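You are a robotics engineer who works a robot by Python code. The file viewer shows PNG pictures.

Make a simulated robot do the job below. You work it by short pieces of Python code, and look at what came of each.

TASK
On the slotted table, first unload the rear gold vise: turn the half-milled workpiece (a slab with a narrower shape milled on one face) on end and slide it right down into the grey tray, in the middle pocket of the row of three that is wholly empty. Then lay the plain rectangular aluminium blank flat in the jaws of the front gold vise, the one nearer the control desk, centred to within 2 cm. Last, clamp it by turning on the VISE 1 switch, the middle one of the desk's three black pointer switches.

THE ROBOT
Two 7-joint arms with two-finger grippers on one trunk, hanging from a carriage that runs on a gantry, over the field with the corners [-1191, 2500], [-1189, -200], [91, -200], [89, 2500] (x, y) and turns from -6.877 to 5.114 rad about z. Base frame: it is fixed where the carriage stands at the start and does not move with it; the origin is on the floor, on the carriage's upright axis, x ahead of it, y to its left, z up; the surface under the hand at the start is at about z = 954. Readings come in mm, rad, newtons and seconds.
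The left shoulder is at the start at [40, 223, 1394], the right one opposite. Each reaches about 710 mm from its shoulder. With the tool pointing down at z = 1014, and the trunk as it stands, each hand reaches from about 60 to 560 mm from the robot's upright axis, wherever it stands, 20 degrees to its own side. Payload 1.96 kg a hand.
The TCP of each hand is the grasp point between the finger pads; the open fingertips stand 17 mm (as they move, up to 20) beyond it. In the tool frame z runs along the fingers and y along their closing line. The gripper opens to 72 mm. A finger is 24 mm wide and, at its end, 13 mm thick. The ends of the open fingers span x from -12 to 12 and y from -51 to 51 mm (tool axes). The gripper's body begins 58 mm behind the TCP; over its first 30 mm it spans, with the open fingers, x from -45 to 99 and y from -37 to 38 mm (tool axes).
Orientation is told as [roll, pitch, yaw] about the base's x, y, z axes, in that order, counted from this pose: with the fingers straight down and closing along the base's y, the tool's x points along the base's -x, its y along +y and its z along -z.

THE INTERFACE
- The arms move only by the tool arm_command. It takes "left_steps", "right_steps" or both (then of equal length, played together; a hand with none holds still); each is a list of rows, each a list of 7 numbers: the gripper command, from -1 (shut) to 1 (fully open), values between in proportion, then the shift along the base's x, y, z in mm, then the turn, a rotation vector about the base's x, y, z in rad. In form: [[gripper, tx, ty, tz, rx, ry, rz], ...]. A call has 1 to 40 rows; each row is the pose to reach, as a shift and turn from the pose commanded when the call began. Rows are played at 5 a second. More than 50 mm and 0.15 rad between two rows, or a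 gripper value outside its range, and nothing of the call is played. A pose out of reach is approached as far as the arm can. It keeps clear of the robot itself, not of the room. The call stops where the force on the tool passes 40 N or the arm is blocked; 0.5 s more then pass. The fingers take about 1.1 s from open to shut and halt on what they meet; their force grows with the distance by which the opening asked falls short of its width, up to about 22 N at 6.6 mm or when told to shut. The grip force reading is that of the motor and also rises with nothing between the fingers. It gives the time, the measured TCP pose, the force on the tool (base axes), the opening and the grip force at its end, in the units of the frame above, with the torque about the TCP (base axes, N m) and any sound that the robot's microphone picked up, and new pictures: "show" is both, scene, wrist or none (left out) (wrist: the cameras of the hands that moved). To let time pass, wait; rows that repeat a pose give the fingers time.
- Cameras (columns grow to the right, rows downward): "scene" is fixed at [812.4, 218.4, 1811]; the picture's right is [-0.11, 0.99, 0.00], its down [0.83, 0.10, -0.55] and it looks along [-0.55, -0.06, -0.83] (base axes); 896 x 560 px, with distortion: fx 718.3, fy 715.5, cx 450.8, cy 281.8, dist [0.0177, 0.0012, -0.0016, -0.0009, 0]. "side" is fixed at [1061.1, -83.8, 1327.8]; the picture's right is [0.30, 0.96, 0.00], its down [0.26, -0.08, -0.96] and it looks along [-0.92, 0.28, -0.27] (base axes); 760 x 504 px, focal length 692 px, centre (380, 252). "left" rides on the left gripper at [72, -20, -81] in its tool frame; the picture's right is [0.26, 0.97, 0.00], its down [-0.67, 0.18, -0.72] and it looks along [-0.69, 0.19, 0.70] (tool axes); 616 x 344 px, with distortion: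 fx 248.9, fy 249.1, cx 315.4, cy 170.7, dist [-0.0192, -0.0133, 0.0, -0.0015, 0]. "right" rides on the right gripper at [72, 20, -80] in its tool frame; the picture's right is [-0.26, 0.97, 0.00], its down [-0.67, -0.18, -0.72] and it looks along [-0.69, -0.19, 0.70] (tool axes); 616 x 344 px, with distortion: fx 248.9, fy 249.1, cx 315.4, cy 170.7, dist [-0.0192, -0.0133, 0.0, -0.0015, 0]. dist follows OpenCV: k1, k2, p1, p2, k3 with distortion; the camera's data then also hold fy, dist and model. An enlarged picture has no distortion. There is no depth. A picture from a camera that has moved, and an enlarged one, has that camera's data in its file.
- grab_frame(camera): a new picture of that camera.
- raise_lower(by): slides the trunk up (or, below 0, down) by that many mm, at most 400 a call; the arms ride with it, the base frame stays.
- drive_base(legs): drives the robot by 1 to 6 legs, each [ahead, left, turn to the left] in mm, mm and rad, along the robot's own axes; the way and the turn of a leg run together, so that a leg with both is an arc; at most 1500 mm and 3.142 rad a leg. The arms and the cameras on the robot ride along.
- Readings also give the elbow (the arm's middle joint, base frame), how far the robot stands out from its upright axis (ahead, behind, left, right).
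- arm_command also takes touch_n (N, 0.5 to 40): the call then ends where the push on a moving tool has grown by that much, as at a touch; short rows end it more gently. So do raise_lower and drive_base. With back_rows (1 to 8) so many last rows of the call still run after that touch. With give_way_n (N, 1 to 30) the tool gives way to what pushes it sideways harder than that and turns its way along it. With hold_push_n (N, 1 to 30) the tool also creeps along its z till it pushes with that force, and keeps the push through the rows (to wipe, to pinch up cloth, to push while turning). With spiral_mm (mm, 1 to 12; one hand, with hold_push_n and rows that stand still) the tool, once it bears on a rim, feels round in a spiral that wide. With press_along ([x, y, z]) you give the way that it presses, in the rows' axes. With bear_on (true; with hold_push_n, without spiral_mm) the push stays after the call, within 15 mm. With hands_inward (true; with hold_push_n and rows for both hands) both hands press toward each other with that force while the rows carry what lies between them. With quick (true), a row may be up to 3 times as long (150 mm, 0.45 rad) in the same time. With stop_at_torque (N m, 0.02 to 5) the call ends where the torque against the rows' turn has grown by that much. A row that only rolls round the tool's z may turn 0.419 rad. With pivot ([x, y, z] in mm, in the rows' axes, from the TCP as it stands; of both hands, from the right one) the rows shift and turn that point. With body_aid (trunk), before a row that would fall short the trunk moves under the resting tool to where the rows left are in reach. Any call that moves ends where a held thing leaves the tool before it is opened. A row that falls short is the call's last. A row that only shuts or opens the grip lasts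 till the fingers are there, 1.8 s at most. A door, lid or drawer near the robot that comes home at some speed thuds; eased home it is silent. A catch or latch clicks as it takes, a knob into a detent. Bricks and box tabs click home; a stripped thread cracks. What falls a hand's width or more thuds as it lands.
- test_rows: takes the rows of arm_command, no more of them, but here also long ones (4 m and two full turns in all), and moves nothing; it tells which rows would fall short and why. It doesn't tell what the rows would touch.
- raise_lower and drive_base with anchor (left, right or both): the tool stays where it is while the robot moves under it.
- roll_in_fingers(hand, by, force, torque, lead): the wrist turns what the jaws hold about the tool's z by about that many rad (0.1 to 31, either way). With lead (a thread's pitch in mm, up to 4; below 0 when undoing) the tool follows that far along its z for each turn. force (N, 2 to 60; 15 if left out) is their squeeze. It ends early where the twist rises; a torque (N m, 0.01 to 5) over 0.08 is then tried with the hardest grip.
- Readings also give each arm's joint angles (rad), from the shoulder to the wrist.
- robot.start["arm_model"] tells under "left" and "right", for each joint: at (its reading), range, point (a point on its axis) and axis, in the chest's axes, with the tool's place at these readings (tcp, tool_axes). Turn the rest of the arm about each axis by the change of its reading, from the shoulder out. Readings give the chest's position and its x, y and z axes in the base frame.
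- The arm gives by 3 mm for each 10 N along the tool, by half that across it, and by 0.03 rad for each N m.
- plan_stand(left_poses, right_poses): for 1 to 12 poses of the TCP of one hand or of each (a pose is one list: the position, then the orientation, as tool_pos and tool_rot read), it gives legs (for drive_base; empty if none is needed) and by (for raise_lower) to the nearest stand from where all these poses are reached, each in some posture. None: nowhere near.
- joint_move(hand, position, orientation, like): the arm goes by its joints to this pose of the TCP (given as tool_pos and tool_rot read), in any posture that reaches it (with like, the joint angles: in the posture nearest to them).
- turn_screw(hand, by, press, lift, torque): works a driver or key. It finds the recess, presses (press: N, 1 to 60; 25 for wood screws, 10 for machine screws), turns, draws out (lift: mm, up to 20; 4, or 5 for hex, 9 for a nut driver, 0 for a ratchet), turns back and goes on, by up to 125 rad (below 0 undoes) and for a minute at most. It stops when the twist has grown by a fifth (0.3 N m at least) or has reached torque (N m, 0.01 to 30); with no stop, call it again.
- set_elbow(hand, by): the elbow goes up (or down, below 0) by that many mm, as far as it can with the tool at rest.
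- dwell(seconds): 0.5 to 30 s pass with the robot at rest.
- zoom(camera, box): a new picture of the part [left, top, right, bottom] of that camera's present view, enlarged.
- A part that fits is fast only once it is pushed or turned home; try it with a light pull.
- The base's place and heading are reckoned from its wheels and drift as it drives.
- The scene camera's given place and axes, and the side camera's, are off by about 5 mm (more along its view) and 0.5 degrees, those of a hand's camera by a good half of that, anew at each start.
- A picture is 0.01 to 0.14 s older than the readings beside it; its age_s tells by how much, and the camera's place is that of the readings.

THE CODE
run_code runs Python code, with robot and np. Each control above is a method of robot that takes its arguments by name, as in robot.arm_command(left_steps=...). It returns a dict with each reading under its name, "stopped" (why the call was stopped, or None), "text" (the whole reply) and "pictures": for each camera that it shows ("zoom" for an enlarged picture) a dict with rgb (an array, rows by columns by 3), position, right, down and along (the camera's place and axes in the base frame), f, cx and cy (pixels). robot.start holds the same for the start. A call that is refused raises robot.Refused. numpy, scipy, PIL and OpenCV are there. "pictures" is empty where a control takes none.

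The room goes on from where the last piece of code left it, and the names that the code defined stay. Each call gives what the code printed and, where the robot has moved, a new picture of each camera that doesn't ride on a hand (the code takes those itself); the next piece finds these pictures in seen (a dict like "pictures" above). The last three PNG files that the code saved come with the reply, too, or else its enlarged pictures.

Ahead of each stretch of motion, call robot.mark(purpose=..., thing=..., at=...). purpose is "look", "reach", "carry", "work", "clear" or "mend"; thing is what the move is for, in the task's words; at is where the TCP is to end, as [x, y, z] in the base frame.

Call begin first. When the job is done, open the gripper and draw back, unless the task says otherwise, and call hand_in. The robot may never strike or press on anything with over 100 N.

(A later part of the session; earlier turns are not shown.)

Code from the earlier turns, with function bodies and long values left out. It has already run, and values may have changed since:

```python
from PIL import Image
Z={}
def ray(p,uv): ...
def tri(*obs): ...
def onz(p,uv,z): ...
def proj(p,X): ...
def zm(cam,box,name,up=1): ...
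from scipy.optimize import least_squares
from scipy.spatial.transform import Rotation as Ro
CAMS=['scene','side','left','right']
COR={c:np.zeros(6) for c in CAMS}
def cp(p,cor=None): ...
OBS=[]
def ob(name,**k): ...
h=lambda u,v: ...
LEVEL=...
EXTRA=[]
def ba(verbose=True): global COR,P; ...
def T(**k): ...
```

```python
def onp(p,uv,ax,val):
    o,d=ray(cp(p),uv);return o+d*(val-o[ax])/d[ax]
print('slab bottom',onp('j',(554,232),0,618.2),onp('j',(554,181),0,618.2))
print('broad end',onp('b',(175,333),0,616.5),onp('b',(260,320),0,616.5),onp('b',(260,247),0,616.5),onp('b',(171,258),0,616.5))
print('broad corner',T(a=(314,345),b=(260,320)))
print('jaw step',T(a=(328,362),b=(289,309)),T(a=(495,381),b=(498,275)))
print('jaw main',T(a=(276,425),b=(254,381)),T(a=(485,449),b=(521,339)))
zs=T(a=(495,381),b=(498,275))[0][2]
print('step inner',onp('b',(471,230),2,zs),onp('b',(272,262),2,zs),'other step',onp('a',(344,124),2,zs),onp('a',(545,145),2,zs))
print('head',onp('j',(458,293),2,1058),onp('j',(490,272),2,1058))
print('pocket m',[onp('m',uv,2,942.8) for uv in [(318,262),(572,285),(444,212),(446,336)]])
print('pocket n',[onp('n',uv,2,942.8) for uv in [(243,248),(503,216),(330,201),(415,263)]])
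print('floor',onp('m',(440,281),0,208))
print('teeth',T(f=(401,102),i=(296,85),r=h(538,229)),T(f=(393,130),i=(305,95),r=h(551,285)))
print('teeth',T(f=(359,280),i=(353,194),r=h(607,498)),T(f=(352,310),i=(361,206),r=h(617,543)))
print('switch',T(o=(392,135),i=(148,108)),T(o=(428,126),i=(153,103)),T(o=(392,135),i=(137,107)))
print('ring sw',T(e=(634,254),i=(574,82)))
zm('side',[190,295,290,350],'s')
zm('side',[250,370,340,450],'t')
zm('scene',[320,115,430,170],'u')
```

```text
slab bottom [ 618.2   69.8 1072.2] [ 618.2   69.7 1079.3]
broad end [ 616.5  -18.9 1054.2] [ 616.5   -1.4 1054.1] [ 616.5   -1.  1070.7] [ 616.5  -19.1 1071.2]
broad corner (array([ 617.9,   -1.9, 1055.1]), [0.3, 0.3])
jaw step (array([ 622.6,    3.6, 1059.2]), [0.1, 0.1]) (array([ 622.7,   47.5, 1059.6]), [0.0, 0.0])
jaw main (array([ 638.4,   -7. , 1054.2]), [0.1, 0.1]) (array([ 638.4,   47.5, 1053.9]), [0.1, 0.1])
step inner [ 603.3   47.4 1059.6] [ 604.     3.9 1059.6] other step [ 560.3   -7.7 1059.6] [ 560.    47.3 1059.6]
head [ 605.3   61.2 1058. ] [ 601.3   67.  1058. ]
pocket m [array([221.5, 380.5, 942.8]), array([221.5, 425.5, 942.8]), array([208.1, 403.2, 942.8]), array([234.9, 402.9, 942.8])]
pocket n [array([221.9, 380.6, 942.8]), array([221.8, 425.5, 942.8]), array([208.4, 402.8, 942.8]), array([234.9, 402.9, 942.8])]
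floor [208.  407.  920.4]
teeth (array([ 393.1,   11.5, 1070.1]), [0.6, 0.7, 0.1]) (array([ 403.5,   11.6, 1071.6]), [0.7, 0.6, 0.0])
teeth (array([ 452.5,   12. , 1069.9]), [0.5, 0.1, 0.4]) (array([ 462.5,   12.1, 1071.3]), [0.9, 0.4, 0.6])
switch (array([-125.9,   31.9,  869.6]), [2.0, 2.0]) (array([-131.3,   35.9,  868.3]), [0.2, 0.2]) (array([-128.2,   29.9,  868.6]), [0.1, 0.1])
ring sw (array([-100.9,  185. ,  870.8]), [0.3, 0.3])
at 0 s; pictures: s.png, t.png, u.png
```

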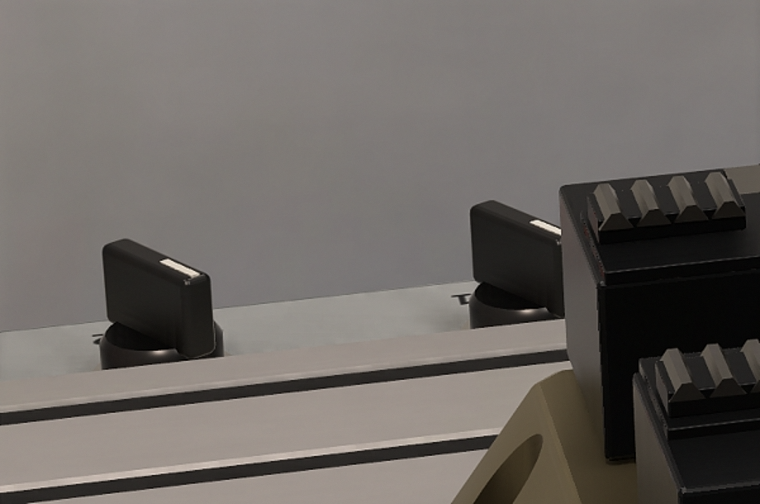

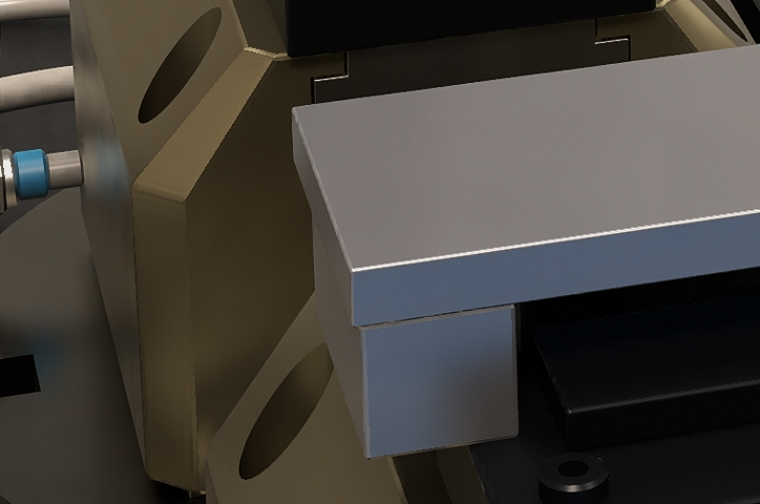

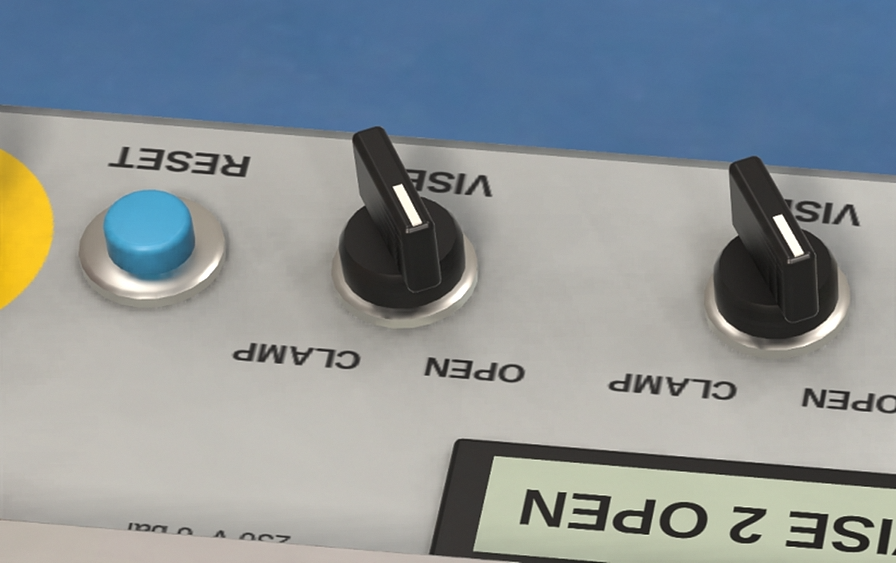

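```python
R0=np.diag([-1.,1,-1])
def Rt(rpy): return Ro.from_euler('xyz',rpy).as_matrix()@R0
def rpy(R): return Ro.from_matrix(R@R0.T).as_euler('xyz')
AM=robot.start['arm_model']
def fk(hand,q,allp=False):
    m=AM[hand];R=np.eye(3);t=np.zeros(3);pts=[]
    for i in range(7):
        a=np.array(m['axis'][i]);a=a/np.linalg.norm(a);p=np.array(m['point'][i]);pts.append(R@p+t)
        Ri=Ro.from_rotvec(a*(q[i]-m['at'][i])).as_matrix()
        t=t+R@(p-Ri@p);R=R@Ri
    X=R@np.array(m['tcp'])+t;Rr=R@np.array(m['tool_axes']).T
    return (X,Rr,pts) if allp else (X,Rr)
def ik(hand,X,R,chest,q0,w=1.0):
    rg=np.array(AM[hand]['range']);mid=rg.mean(1);half=(rg[:,1]-rg[:,0])/2
    def f(q):
        x,r=fk(hand,q);return np.r_[(x+chest-X),200*Ro.from_matrix(r@R.T).as_rotvec(),w*((q-mid)/half)**3,0.3*(q-q0)]
    s=least_squares(f,np.clip(q0,rg[:,0]+1e-3,rg[:,1]-1e-3),bounds=(rg[:,0],rg[:,1]))
    return s.x,np.linalg.norm(s.fun[:6]),np.min(half-abs(s.x-mid))
q0=np.array(AM['left']['at'])
al=np.radians(45)
pick=[597.4,54,1079,0,al,np.pi/2]; place=[213,403,996,0,al-np.pi/2,0]
print(Rt(pick[3:]).round(2).tolist(),Rt(place[3:]).round(2).tolist())
bl=[456.2,337.5,925,0,0,np.radians(30)];v1=[428.6,20,1093,0,0,np.pi/2];v1b=[428.6,20,1093,0,0,-np.pi/2]
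for ps in ([pick],[place],[pick,place],[pick,place,bl,v1],[pick,place,bl,v1b]):
    print(robot.plan_stand(left_poses=ps)['text'])
for ch in ([85,0,1393],[85,0,1300],[50,-100,1300],[85,-100,1350],[0,0,1350],[-80,0,1300]):
    print(ch)
    for nm,p in [('pick',pick),('place',place),('bl',bl),('v1',v1),('v1b',v1b)]:
        q,e,mg=ik('left',np.array(p[:3]),Rt(p[3:]),np.array(ch),q0)
        print('  ',nm,q.round(2).tolist(),round(e,1),round(mg,2),fk('left',q,True)[2][3]+ch)
```

```text
[[-0.0, -1.0, -0.0], [-0.71, 0.0, -0.71], [0.71, 0.0, -0.71]] [[-0.71, 0.0, 0.71], [0.0, 1.0, 0.0], [-0.71, 0.0, -0.71]]
legs: [[87.5, -0.2, 0.0], [0.0, 0.0, -0.262]]
by: -100.0
legs: []
by: 0.0
legs: [[87.5, -0.2, 0.0], [0.0, 0.0, -0.262]]
by: -100.0
legs: [[87.5, -0.2, 0.0], [0.0, 0.0, -0.262]]
by: -100.0
legs: [[87.5, -0.2, 0.0], [0.0, 0.0, -0.262]]
by: -100.0
[85, 0, 1393]
   pick [1.49, 0.2, 0.73, 0.82, -0.08, -0.83, 1.42] 0.0 0.6 [ 381.4  256.9 1350.7]
   place [1.92, 1.71, -0.61, 1.96, -1.06, 0.13, -2.04] 0.0 0.41 [  83.3  478.4 1353.7]
   bl [1.53, 0.24, -0.15, 1.3, -0.17, -0.23, 0.33] 0.0 0.64 [ 376.1  287.6 1355.5]
   v1 [1.92, -0.09, 0.85, 1.68, 0.79, -0.27, 1.75] 0.0 0.31 [ 373.4  178.1 1463.6]
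   v1b [1.98, -0.14, 0.77, 1.7, 0.67, -0.3, -1.33] 0.0 0.26 [ 367.1  166.5 1476.1]
[85, 0, 1300]
   pick [1.79, 0.28, 0.68, 1.09, -0.1, -0.82, 1.56] 0.0 0.68 [ 379.   278.1 1333.2]
   place [2.47, 1.34, -1.48, 2.3, -1.41, 0.11, -2.06] 0.0 0.06 [ 147.3  482.7 1324.1]
   bl [1.89, 0.22, -0.22, 1.64, -0.14, -0.25, 0.28] 0.0 0.63 [ 373.2  286.6 1354.5]
   v1 [2.22, -0.04, 0.92, 1.8, 0.78, -0.49, 1.82] 0.0 0.36 [ 342.5  189.9 1442.5]
   v1b [2.28, -0.09, 0.83, 1.81, 0.64, -0.52, -1.26] 0.0 0.31 [ 332.5  179.2 1454. ]
[50, -100, 1300]
   pick [1.65, 0.36, 0.74, 0.72, 0.01, -1.16, 1.35] 0.0 0.68 [ 341.3  197.1 1299.1]
   place [2.48, 1.21, -1.38, 1.91, -1.26, 0.06, -1.54] 0.0 0.2 [ 134.2  376.3 1348.9]
   bl [1.73, 0.38, -0.38, 1.19, -0.37, -0.5, 0.27] 0.0 0.78 [ 329.1  229.3 1312.1]
   v1 [2.32, 0.14, 0.62, 1.88, 0.62, -0.5, 1.61] 0.0 0.54 [ 296.6  143.8 1459.9]
   v1b [2.38, 0.05, 0.49, 1.89, 0.42, -0.53, -1.45] 0.0 0.45 [ 287.1  121.6 1472.7]
[85, -100, 1350]
   pick [1.65, 0.44, 0.62, 0.97, -0.17, -0.96, 1.4] 0.0 0.84 [ 368.9  218.6 1346.9]
   place [2.26, 1.44, -1.18, 1.72, -1.29, 0.06, -1.58] 0.0 0.18 [ 138.6  384.4 1347.6]
   bl [1.6, 0.4, -0.36, 1.21, -0.37, -0.37, 0.25] 0.0 0.81 [ 361.4  234.  1330.3]
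   v1 [2.21, 0.14, 0.61, 2.0, 0.58, -0.29, 1.69] 0.0 0.51 [ 347.1  142.9 1487.6]
   v1b [2.27, 0.06, 0.51, 2.01, 0.44, -0.31, -1.4] 0.0 0.46 [ 340.4  123.4 1499.2]
[0, 0, 1350]
   pick [1.38, -0.01, 0.79, 0.21, 0.0, -1.12, 1.44] 32.2 0.17 [ 291.8  200.1 1281.2]
   place [2.17, 1.36, -0.76, 2.13, -1.03, 0.35, -1.83] 0.0 0.38 [  81.6  481.4 1354.1]
   bl [1.52, 0.21, -0.15, 0.95, -0.19, -0.57, 0.42] 0.0 0.61 [ 292.2  281.8 1310.3]
   v1 [1.96, -0.17, 0.75, 1.29, 0.78, -0.59, 1.55] 0.0 0.23 [ 282.   159.9 1428.4]
   v1b [2.03, -0.23, 0.61, 1.34, 0.56, -0.65, -1.45] 0.0 0.17 [ 274.   148.3 1441.6]
[-80, 0, 1300]
   pick [1.48, -0.01, 0.79, 0.21, 0.0, -1.03, 1.51] 84.7 0.17 [ 217.4  200.  1256.2]
   place [2.22, 0.94, -0.69, 2.19, -0.94, 0.49, -1.43] 0.0 0.33 [  84.5  443.  1368. ]
   bl [1.29, 0.22, 0.06, 0.21, -0.0, -1.06, 0.3] 8.5 0.17 [ 197.1  277.5 1202.8]
   v1 [1.92, -0.37, 0.31, 0.77, 0.38, -1.1, 1.68] 0.0 0.03 [ 194.4  121.  1358.2]
   v1b [1.94, -0.4, 0.01, 0.8, -0.29, -1.1, -0.94] 0.0 0.0 [ 193.8  121.3 1361. ]
at 0 s; pictures: scene, side
```

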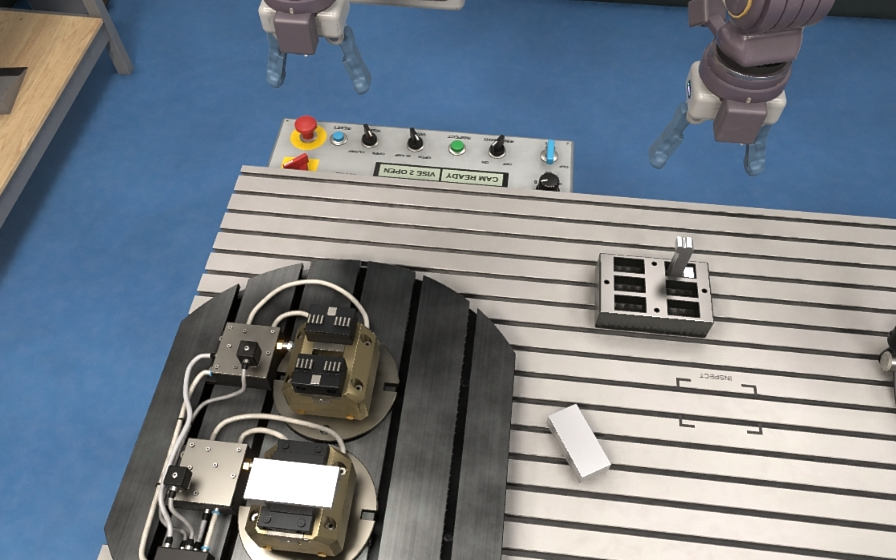

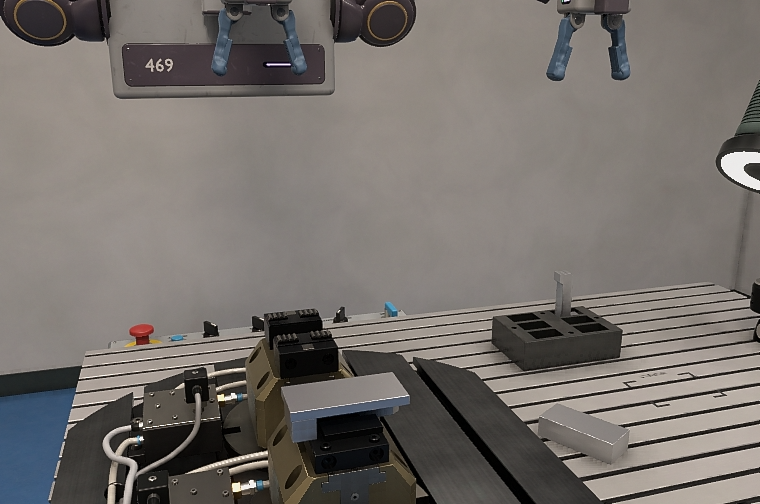

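```python
for ch in ([85,-140,1393],[85,-120,1393],[85,-100,1393],[70,-120,1393]):
    print(ch)
    for nm,p in [('pick',pick),('preplace',list(np.array(place)+[0,0,60,0,0,0])),('place',place),('bl',bl),('v1',v1),('v1b',v1b)]:
        q,e,mg=ik('left',np.array(p[:3]),Rt(p[3:]),np.array(ch),q0)
        print('  ',nm,q.round(2).tolist(),round(e,1),round(mg,2),fk('left',q,True)[2][3]+ch)
S0=dict(robot.start['pictures']['side'],cam='side');L0=dict(Z['left0'],cam='left')
print('ring',tri((cp(S0),(717,160)),(cp(L0),(552,158))))
print('post',tri((cp(S0),(760,300)),(cp(L0),(525,45))))
```

```text
[85, -140, 1393]
   pick [1.46, 0.45, 0.72, 0.73, -0.09, -1.08, 1.24] 0.0 0.7 [ 363.7  179.9 1345.8]
   preplace [2.33, 1.41, -1.3, 1.57, -1.32, 0.0, -1.41] 0.0 0.14 [ 141.   344.2 1397.9]
   place [1.93, 1.66, -0.61, 1.39, -1.05, -0.13, -1.5] 0.0 0.41 [  95.9  340.8 1357.9]
   bl [1.31, 0.55, -0.18, 0.78, -0.36, -0.53, 0.22] 0.0 0.75 [ 330.2  222.7 1309.5]
   v1 [2.13, 0.16, 0.44, 1.99, 0.47, -0.18, 1.59] 0.0 0.52 [ 358.2  113.5 1508.6]
   v1b [2.17, 0.06, 0.33, 2.0, 0.31, -0.2, -1.49] 0.0 0.46 [ 354.8   89.4 1518.8]
[85, -120, 1393]
   pick [1.48, 0.43, 0.7, 0.78, -0.11, -1.03, 1.28] 0.0 0.74 [ 366.7  194.  1349.3]
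   preplace [2.35, 1.39, -1.31, 1.68, -1.32, 0.03, -1.5] 0.0 0.14 [ 143.8  363.9 1401.6]
   place [1.95, 1.63, -0.67, 1.49, -1.08, -0.06, -1.55] 0.0 0.38 [ 102.2  361.7 1360.6]
   bl [1.36, 0.49, -0.24, 0.9, -0.37, -0.45, 0.26] 0.0 0.86 [ 341.9  230.1 1319.4]
   v1 [2.1, 0.14, 0.52, 1.97, 0.52, -0.19, 1.63] 0.0 0.54 [ 361.6  125.3 1503.3]
   v1b [2.15, 0.04, 0.41, 1.97, 0.37, -0.21, -1.45] 0.0 0.44 [ 357.3  103.  1514.3]
[85, -100, 1393]
   pick [1.49, 0.4, 0.69, 0.81, -0.13, -0.98, 1.32] 0.0 0.77 [ 369.8  206.7 1351.7]
   preplace [2.36, 1.38, -1.32, 1.78, -1.32, 0.05, -1.58] 0.0 0.14 [ 145.4  383.7 1403.8]
   place [1.96, 1.62, -0.71, 1.58, -1.1, -0.01, -1.62] 0.0 0.37 [ 105.6  382.2 1362.2]
   bl [1.4, 0.43, -0.27, 0.99, -0.36, -0.39, 0.29] 0.0 0.83 [ 351.2  237.7 1327.7]
   v1 [2.07, 0.11, 0.58, 1.93, 0.57, -0.2, 1.66] 0.0 0.51 [ 364.9  136.1 1497.6]
   v1b [2.12, 0.02, 0.48, 1.94, 0.43, -0.22, -1.42] 0.0 0.42 [ 359.8  115.8 1509.2]
[70, -120, 1393]
   pick [1.4, 0.35, 0.79, 0.56, -0.01, -1.14, 1.21] 0.0 0.52 [ 354.5  173.  1330. ]
   preplace [2.35, 1.37, -1.27, 1.69, -1.28, 0.04, -1.48] 0.0 0.19 [ 135.1  363.2 1406.2]
   place [2.0, 1.6, -0.7, 1.5, -1.05, -0.04, -1.54] 0.0 0.42 [  95.1  362.6 1362.7]
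   bl [1.32, 0.5, -0.17, 0.78, -0.34, -0.53, 0.26] 0.0 0.75 [ 322.8  231.  1309.7]
   v1 [2.09, 0.13, 0.51, 1.9, 0.52, -0.23, 1.6] 0.0 0.53 [ 348.3  123.3 1500.1]
   v1b [2.14, 0.03, 0.39, 1.91, 0.35, -0.25, -1.47] 0.0 0.43 [ 343.7   99.8 1511.5]
ring (array([ 321. ,  617. , 1211.4]), [25.0, 25.0])
post (array([281.6, 752.5, 967.1]), [1.5, 1.5])
at 0 s; pictures: none, as the robot has not moved
```

```python
from scipy.interpolate import PchipInterpolator
ST=dict(robot.start)
def upd(r,pr=True,hand='left'):
    ST.update({k:v for k,v in r.items() if k!='pictures'})
    if pr: print('stopped',r['stopped'],{k.replace(hand+'_',''):(np.array(v).tolist()) for k,v in r.items() if k.startswith(hand) or k in('time','chest position','robot x, y, heading') or 'sound' in k})
    return r
def cur(hand='left'): return np.array(ST[hand+'_tool_pos'],float),Rt(ST[hand+'_tool_rot'])
def gv(gap): return gap/36-1
def path(wps,g0,g1=None,hand='left',vmax=42,wmax=0.13,nmin=3):
    # wps: list of (pos,R); smooth curve with eased timing
    X0,Rc=cur(hand);g1=g0 if g1 is None else g1
    K=np.array([np.zeros(6)]+[np.r_[np.array(X)-X0,Ro.from_matrix(R@Rc.T).as_rotvec()] for X,R in wps])
    cost=lambda D:np.maximum(np.linalg.norm(D[:,:3],axis=1)/vmax,np.linalg.norm(D[:,3:],axis=1)/wmax)+1e-6
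    s=np.r_[0,np.cumsum(cost(np.diff(K,axis=0)))];f=PchipInterpolator(s,K)
    u=np.linspace(0,s[-1],400);L=np.r_[0,np.cumsum(cost(np.diff(f(u),axis=0)))]
    n=nmin
    while True:
        w=np.minimum(1,np.minimum(np.arange(n)+0.7,n-np.arange(n)-0.5)/2.5)
        if w.sum()>=L[-1]: break
        n+=1
    t=np.cumsum(w)/w.sum()
    return [[float(g0+(g1-g0)*a)]+f(np.interp(a*L[-1],L,u)).tolist() for a in t]
Rp=Rt(pick[3:]);Xp=np.array(pick[:3]);pre=Xp-55*Rp[:,2]
robot.mark(purpose='reach',thing='half-milled workpiece in the rear gold vise',at=Xp.tolist())
upd(robot.drive_base(legs=[[86,-122,0]]))
rows=path([(Xp-130*Rp[:,2]+[-15,0,0],Rt([0,al*0.9,np.pi/2*0.9])),(pre,Rp)],1)
print(len(rows),robot.test_rows(left_steps=rows)['text'])
```

```text
stopped None {'time': 1.6, 'tool_pos': [400.3, 277.1, 1312.2], 'tool_rot': [0.002, -0.001, 0.0], 'wrist_force': [-0.2, -0.1, -1.0], 'ft_torque': [0.02, -0.03, -0.04], 'finger_gap': 72.0, 'finger_force': 0.1, 'joint angles': [2.639, -0.106, -0.956, 1.941, -0.726, -0.831, -0.295], 'elbow': [264.7, 96.9, 1615.8], 'robot x, y, heading': [85.7, -122.4, 0.003], 'chest position': [84.9, -122.2, 1393.7]}
17 every row is in reach
at 2 s; pictures: scene, side
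```

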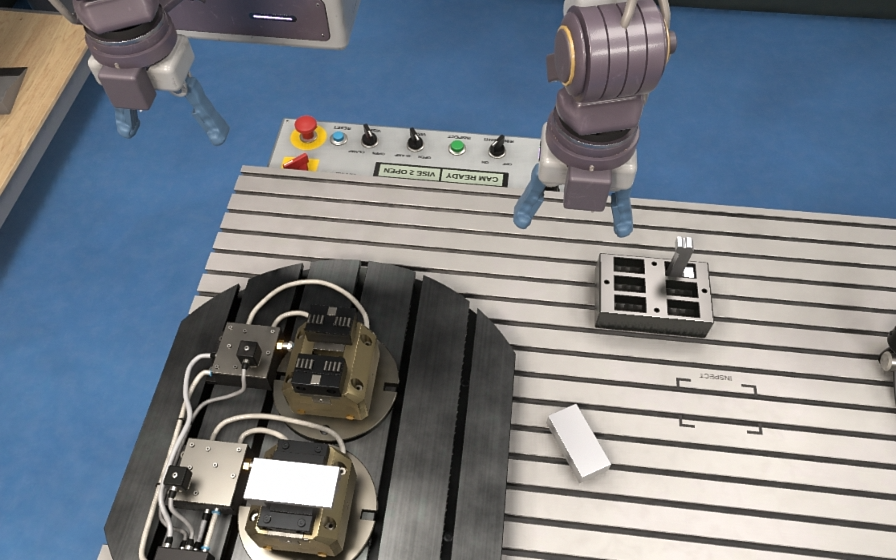

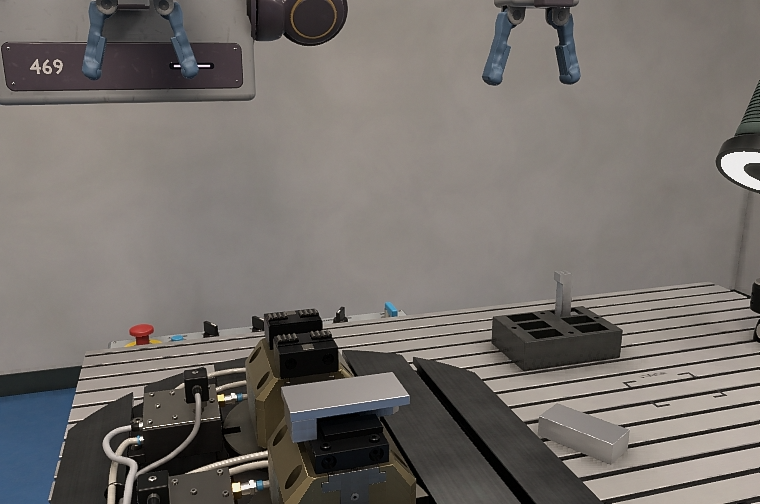

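```python
def gf(cam,name,up=2,save=True):
    p=dict(robot.grab_frame(camera=cam)['pictures'][cam],cam=cam);Z[name]=p
    im=Image.fromarray(p['rgb'])
    if save: im.resize((im.width*up,im.height*up),Image.BICUBIC).save(name+'.png')
    return p
def zat(cam,X,half,name,up=None):
    p=cp(gf(cam,'_t',save=False));uv=proj(p,X);d=(np.array(X)-p['position'])@p['along'];s=half*p['f']/d
    H,W=p['rgb'].shape[:2]
    return zm(cam,[max(0,uv[0]-s),max(0,uv[1]-s),min(W,uv[0]+s),min(H,uv[1]+s)],name,up or (2 if cam in('left','right') else 1))
upd(robot.arm_command(left_steps=rows))
gf('left','l1');zat('left',[597,25,1079],60,'l1z');zat('side',[597,65,1095],60,'s1')
```

```text
stopped None {'time': 5.4, 'tool_pos': [601.7, 92.6, 1119.7], 'tool_rot': [0.0, 0.786, 1.572], 'wrist_force': [-0.5, -1.0, 0.8], 'ft_torque': [-0.02, -0.01, 0.01], 'finger_gap': 72.0, 'finger_force': 0.0, 'joint angles': [1.587, 0.522, 0.681, 0.826, -0.063, -1.114, 1.239], 'elbow': [363.5, 215.3, 1375.1], "left joints allow a turn about the tool's z of": [4.887, -2.618], 'robot x, y, heading': [86.0, -122.9, 0.003], 'chest position': [85.2, -122.6, 1393.7]}
at 5 s; pictures: scene, side, l1.png, l1z.png, s1.png
```

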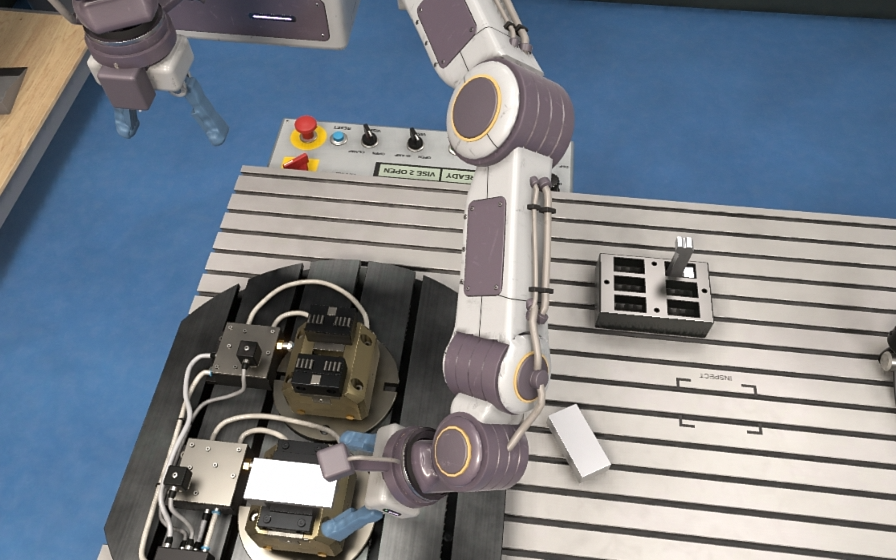

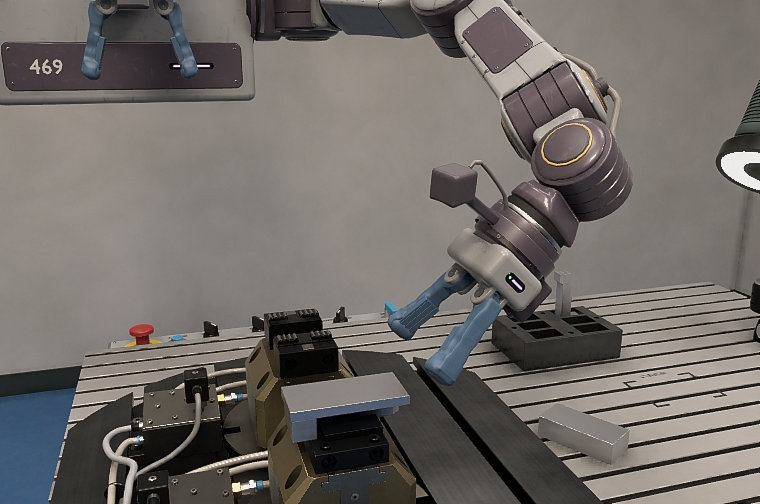

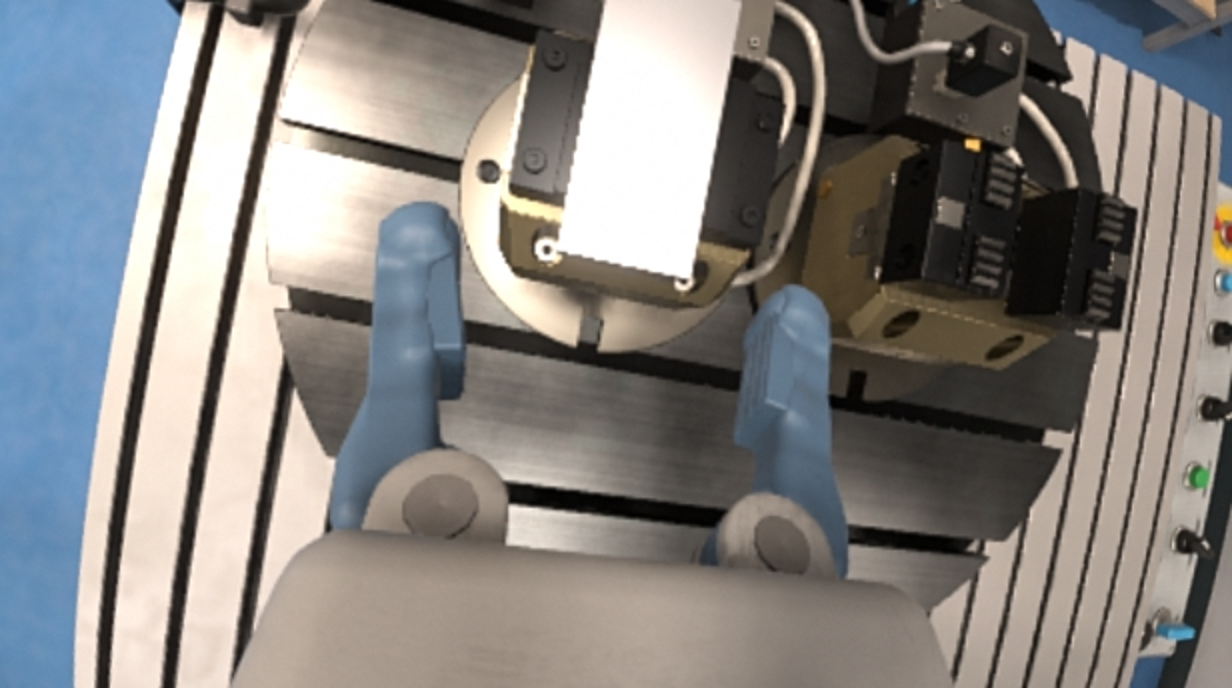

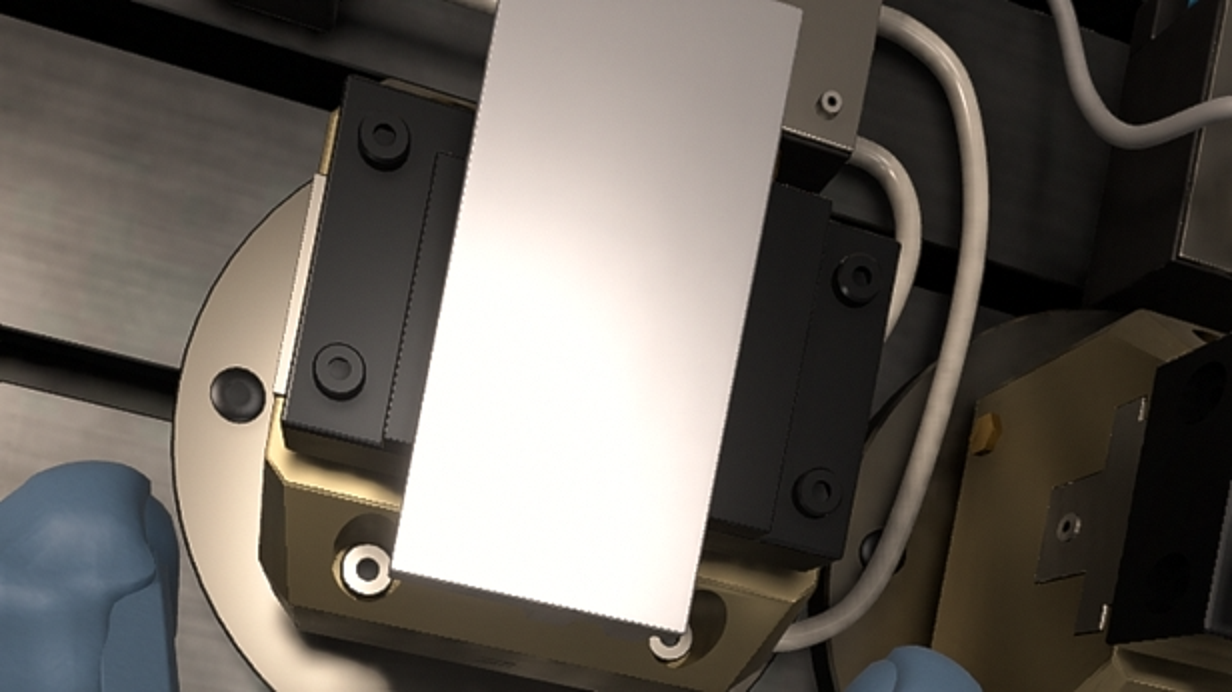

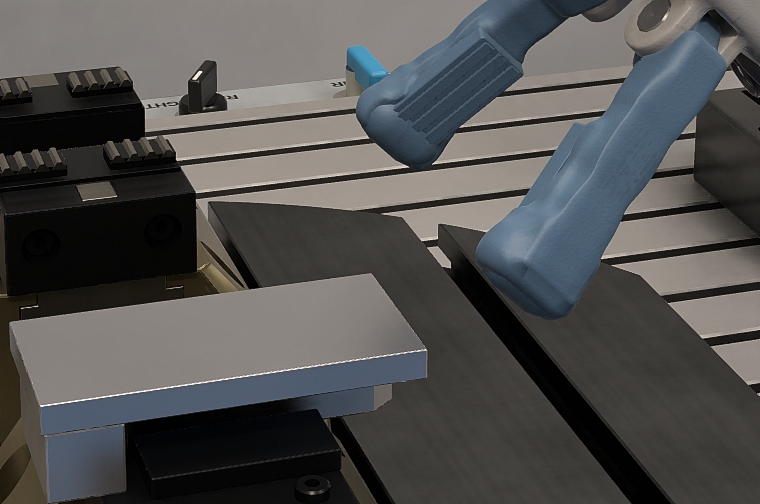

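```python
print(onp('l1z',h(392,570),2,1079.3),onp('l1z',h(686,633),2,1079.3),onp('l1z',h(802,10),2,1079.3))
ob('w2',l1z=h(392,570));ob('w1',l1z=h(686,633));ob('w0',l1z=h(802,10))
ob('sc0',a=(315,397),b=(292,341),l1z=h(384,134));ob('sc1',a=(454,412),b=(467,314),l1z=h(338,367))
ob('sc2',a=(388,100),l1z=h(860,276));ob('sc3',a=(519,115),l1z=h(820,490))
ob('sq1',l1=h(950,212));ob('sq0',l1=h(1120,265))
ba()
Xc,Rc=cur()
print(robot.grab_frame(camera='left')['text'])
# pad corners in tool frame
for uv in [(481,33),(522,68),(394,107),(437,141),(360,103),(420,168),(375,140)]:
    print(uv,Rc.T@(onp('s1',uv,0,Xc[0]-(30 if uv[1]<70 else 38))-Xc))
zat('scene',Xc,60,'c1');zat('left',Xc+Rc[:,1]*35,30,'l1f')
```

```text
[ 618.4   74.4 1079.3] [ 577.    74.2 1079.3] [ 577.1  -15.  1079.3]
cost 25.73192945308162 217
scene [-1.8  1.1  7.5] [-0.09, -0.09, 0.22]
side [-1.8  2.3  1.6] [-0.16, -0.34, -0.09]
left [ 2.4 -3.3 -1.1] [0.02, 0.27, 0.03]
right [ 4.2  1.4 -1.1] [-0.21, 0.01, -0.05]
w0 [ 575.7  -18.2 1078.4]
w1 [ 575.2   71.8 1078.1]
w2 [ 617.    72.  1078.2]
w3 [ 617.   -18.1 1078.2]
b0 [426.6 298.8 921.5]
b1 [405.8 334.8 921.5]
b2 [483.2 379.6 921.5]
b3 [504.  344.  921.6]
b3f [504.  344.1 896.9]
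th0 [220.4 372.3 941.6]
th1 [180.4 441.3 941.6]
th2 [260.4 441.5 941.6]
th3 [220.5 509.9 941.6]
tf0 [271.6 362.8 897.7]
tf1 [271.2 520.1 896.7]
sq0 [ 381.9   22.  1063.6]
sq1 [ 473.3   22.1 1063.6]
v0 [ 374.9   -5.2 1062.8]
v1 [ 374.6   50.  1062.7]
v2 [ 412.4   49.4 1064.1]
v3 [ 412.8   -4.5 1063.9]
v4 [ 442.8   -4.8 1064.2]
v6 [ 480.    49.5 1062.7]
v7 [ 480.1   -4.9 1062.7]
v5 [ 442.6   48.6 1064.2]
sc0 [ 630.     4.2 1056.3]
sc1 [ 629.8   40.3 1056. ]
sc2 [ 550.     3.6 1054.8]
sc3 [ 549.9   39.6 1054. ]
taken
(481, 33) [  6.4  30.  -18.1]
(522, 68) [ -8.8  30.  -18.6]
(394, 107) [ 6.  38.  10.1]
(437, 141) [-9.6 38.   9.4]
(360, 103) [13.7 38.  14.9]
(420, 168) [-11.2  38.   17.3]
(375, 140) [ 3.6 38.  19.4]
at 5 s; pictures: c1.png, l1f.png
```

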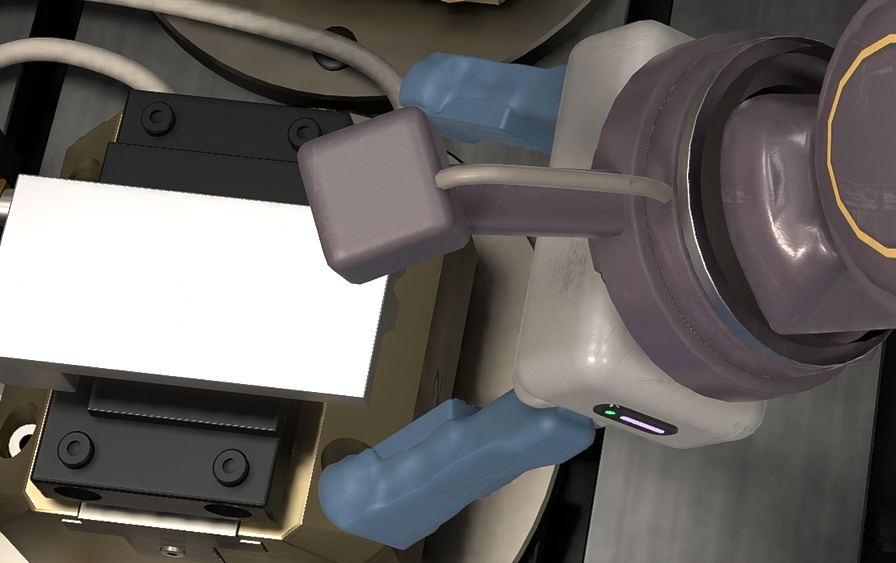

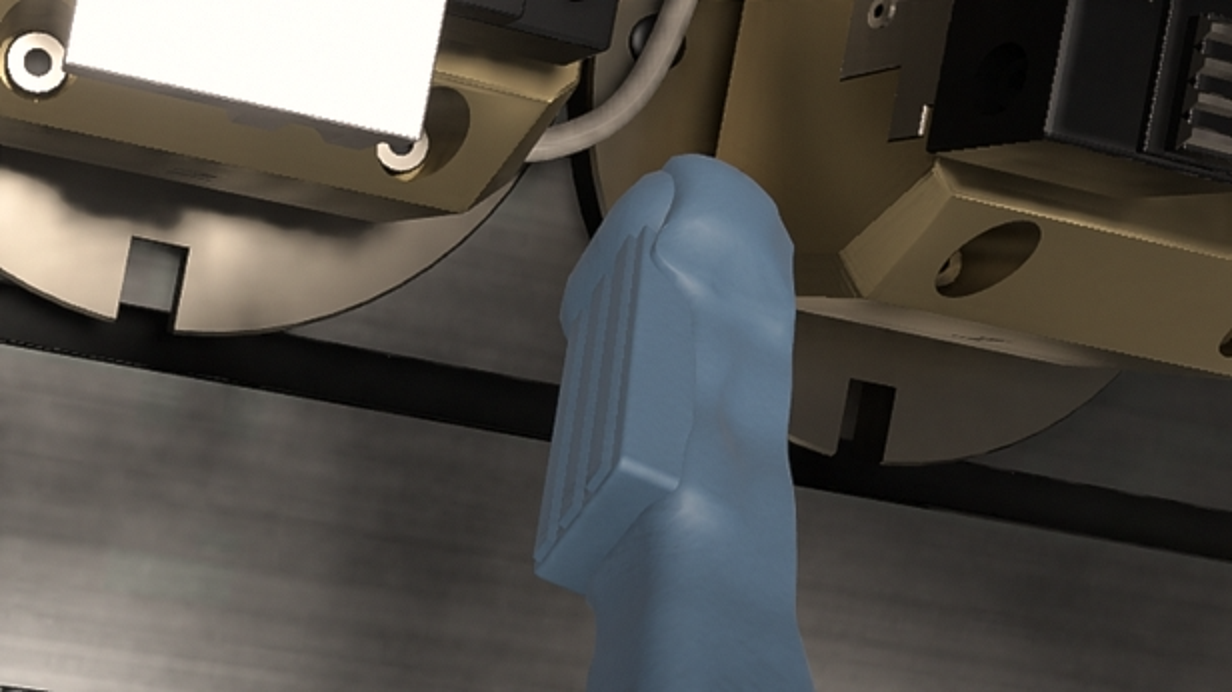

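```python
for a,b in [((620,462),(481,33)),((537,562),(522,68)),((645,228),(394,107)),((572,318),(437,141))]:
    X,e=T(l1f=h(*a),s1=b);print(Rc.T@(X-Xc),e)
zat('side',Xc+[0,15,15],60,'s1b');zat('left',Xc+Rc[:,2]*-15,55,'l1g')
```

```text
[  6.5  28.9 -18.4] [0.5, 0.5]
[ -7.7  28.2 -18.6] [0.0, 0.0]
[ 6.  37.5 10. ] [0.3, 0.3]
[-7.5 35.7  9.6] [0.8, 0.8]
at 5 s; pictures: s1b.png, l1g.png
```

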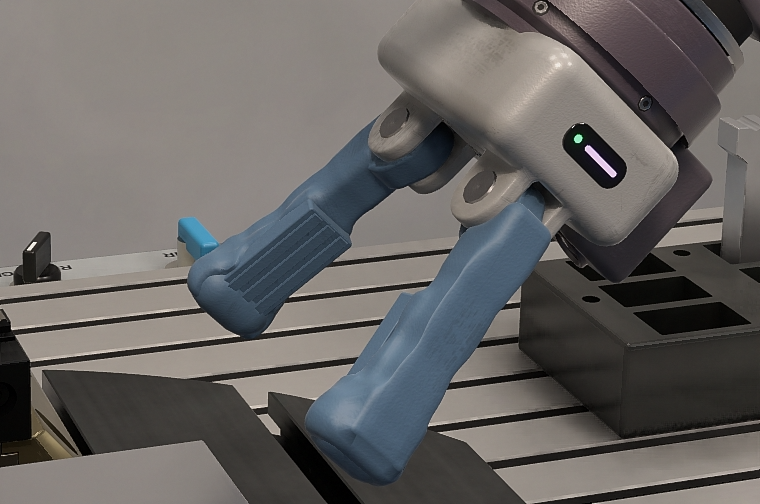

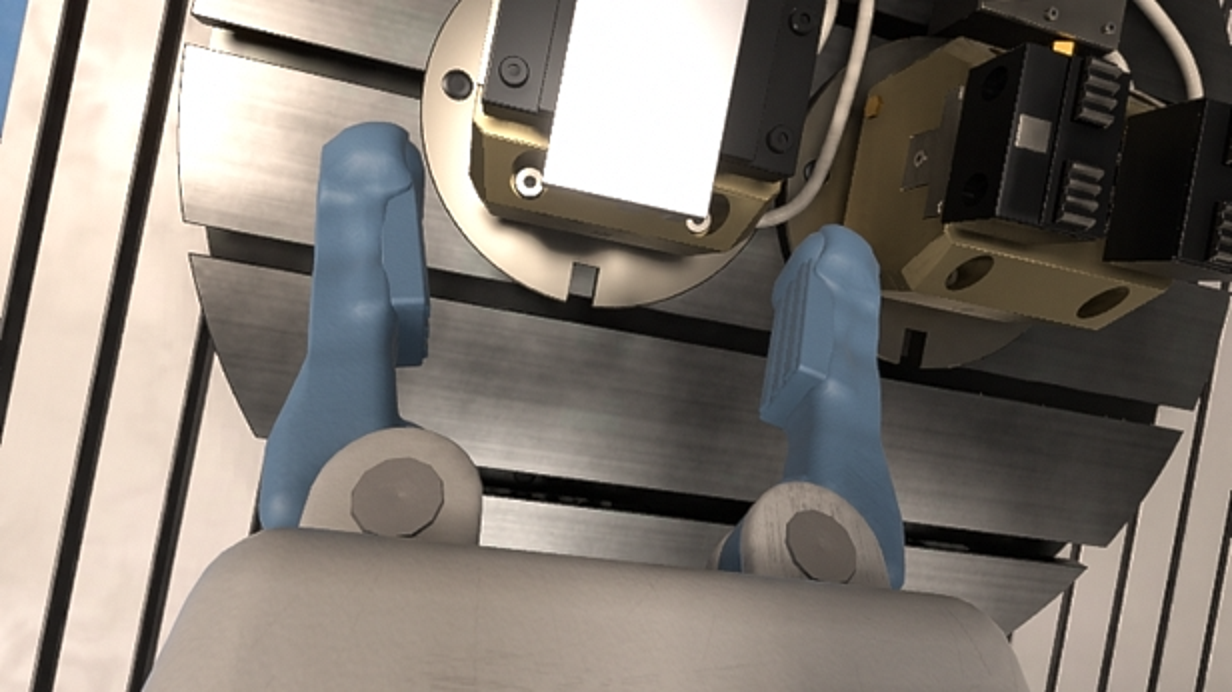

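```python
Xp=np.array([596.2,62.5,1078.0])
robot.mark(purpose='reach',thing='half-milled workpiece in the rear gold vise',at=Xp.tolist())
rows=path([(Xp,Rp)],1,gv(60),vmax=22)
upd(robot.arm_command(left_steps=rows))
zat('side',[597,55,1072],42,'s2');zat('left',Xp,50,'l2')
```

```text
stopped None {'time': 6.8, 'tool_pos': [594.1, 61.2, 1077.8], 'tool_rot': [0.0, 0.786, 1.571], 'wrist_force': [-0.6, -0.2, 0.0], 'ft_torque': [0.0, -0.01, -0.03], 'finger_gap': 60.8, 'finger_force': 0.1, 'joint angles': [1.48, 0.459, 0.714, 0.801, -0.075, -1.026, 1.23], 'elbow': [364.7, 199.5, 1350.4], "left joints allow a turn about the tool's z of": [4.887, -2.618], 'robot x, y, heading': [86.0, -122.9, 0.003], 'chest position': [85.1, -122.7, 1393.7]}
at 7 s; pictures: scene, side, s2.png, l2.png
```

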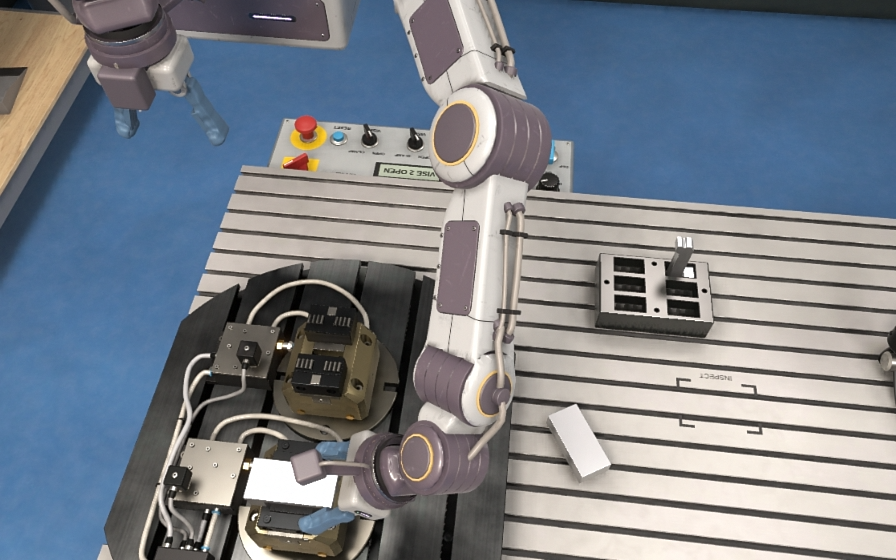

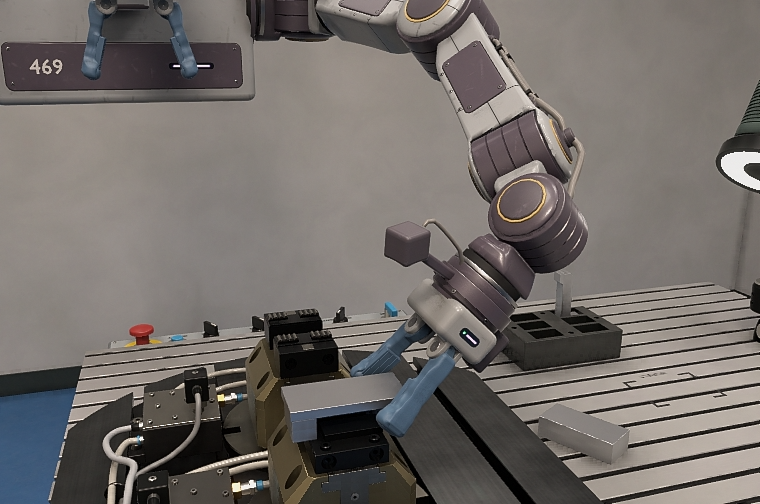

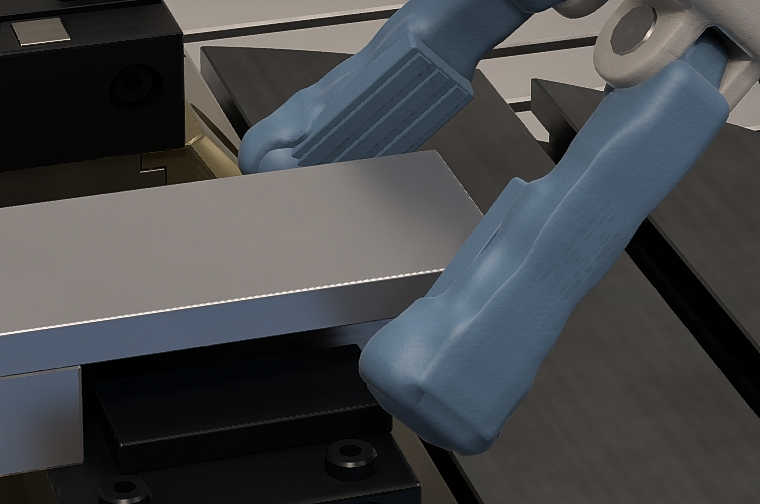

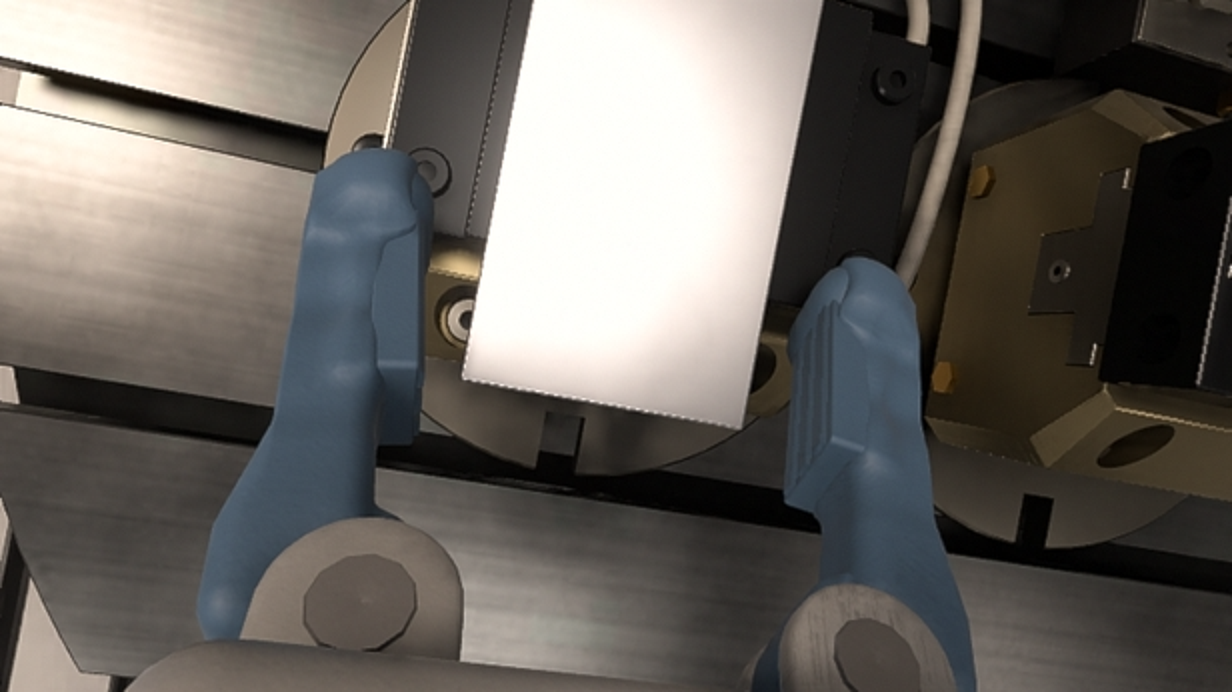

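```python
Xc,Rc=cur()
print(Z['l2']['position'],Xc+Rc@[72,-20,-81])
print(onp('l2',h(464,378),2,1078.2),onp('l2',h(741,430),2,1078.2),P['w2'],P['w1'])
print(T(l2=h(832,438),s2=(412,40)),T(l2=h(418,365),s2=(515,177)),T(l2=h(741,430),s2=(436,151)))
print(T(l2=h(360,602),s2=(633,30)))
```

```text
[ 613.9   67.3 1184.5] [ 614.1   67.6 1186. ]
[ 616.6   70.6 1078.2] [ 575.3   71.2 1078.2] [ 617.    72.  1078.2] [ 575.2   71.8 1078.1]
(array([ 569.5,   69.1, 1096.6]), [0.2, 0.2]) (array([ 621.5,   69.5, 1095.2]), [0.5, 0.5]) (array([ 575.3,   71.5, 1078. ]), [0.3, 0.3])
(array([ 620.4,   89.4, 1117.2]), [0.4, 0.4])
at 7 s; pictures: none, as the robot has not moved
```

```python
upd(robot.arm_command(left_steps=[[-1,0.5,0,0,0,0,0]]))
Xg,Rg=cur()
zat('left',Xg,50,'l3');zm('side',[260,350,440,490],'s3')
if 36<ST['left_finger_gap']<45:
    robot.mark(purpose='carry',thing='half-milled workpiece',at=(Xg+[0,0,30]).tolist())
    upd(robot.arm_command(left_steps=[[-1,0,0,z,0,0,0] for z in (3,8,15,23,30)],touch_n=15))
    zat('left',cur()[0],50,'l4');zat('side',cur()[0]+[0,-30,-10],60,'s4')
```

```text
stopped None {'time': 8.0, 'tool_pos': [594.0, 63.8, 1076.9], 'tool_rot': [0.001, 0.784, 1.57], 'wrist_force': [-0.3, 1.4, 4.4], 'ft_torque': [-0.02, 0.05, 0.01], 'finger_gap': 41.1, 'finger_force': 21.3, 'joint angles': [1.471, 0.454, 0.719, 0.778, -0.077, -1.042, 1.23], 'elbow': [362.4, 198.7, 1348.0], "left joints allow a turn about the tool's z of": [4.887, -2.618], 'robot x, y, heading': [86.0, -122.9, 0.003], 'chest position': [85.2, -122.4, 1393.7]}
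stopped None {'time': 9.9, 'tool_pos': [592.3, 63.2, 1105.8], 'tool_rot': [0.001, 0.783, 1.568], 'wrist_force': [0.4, -0.3, -1.6], 'ft_torque': [0.02, 0.0, 0.03], 'finger_gap': 41.1, 'finger_force': 21.2, 'joint angles': [1.593, 0.501, 0.686, 0.925, -0.047, -1.007, 1.243], 'elbow': [361.9, 210.6, 1379.1], "left joints allow a turn about the tool's z of": [5.061, -2.793], 'robot x, y, heading': [86.0, -122.9, 0.003], 'chest position': [85.1, -122.7, 1393.7]}
at 10 s; pictures: scene, side, s3.png, l4.png, s4.png
```

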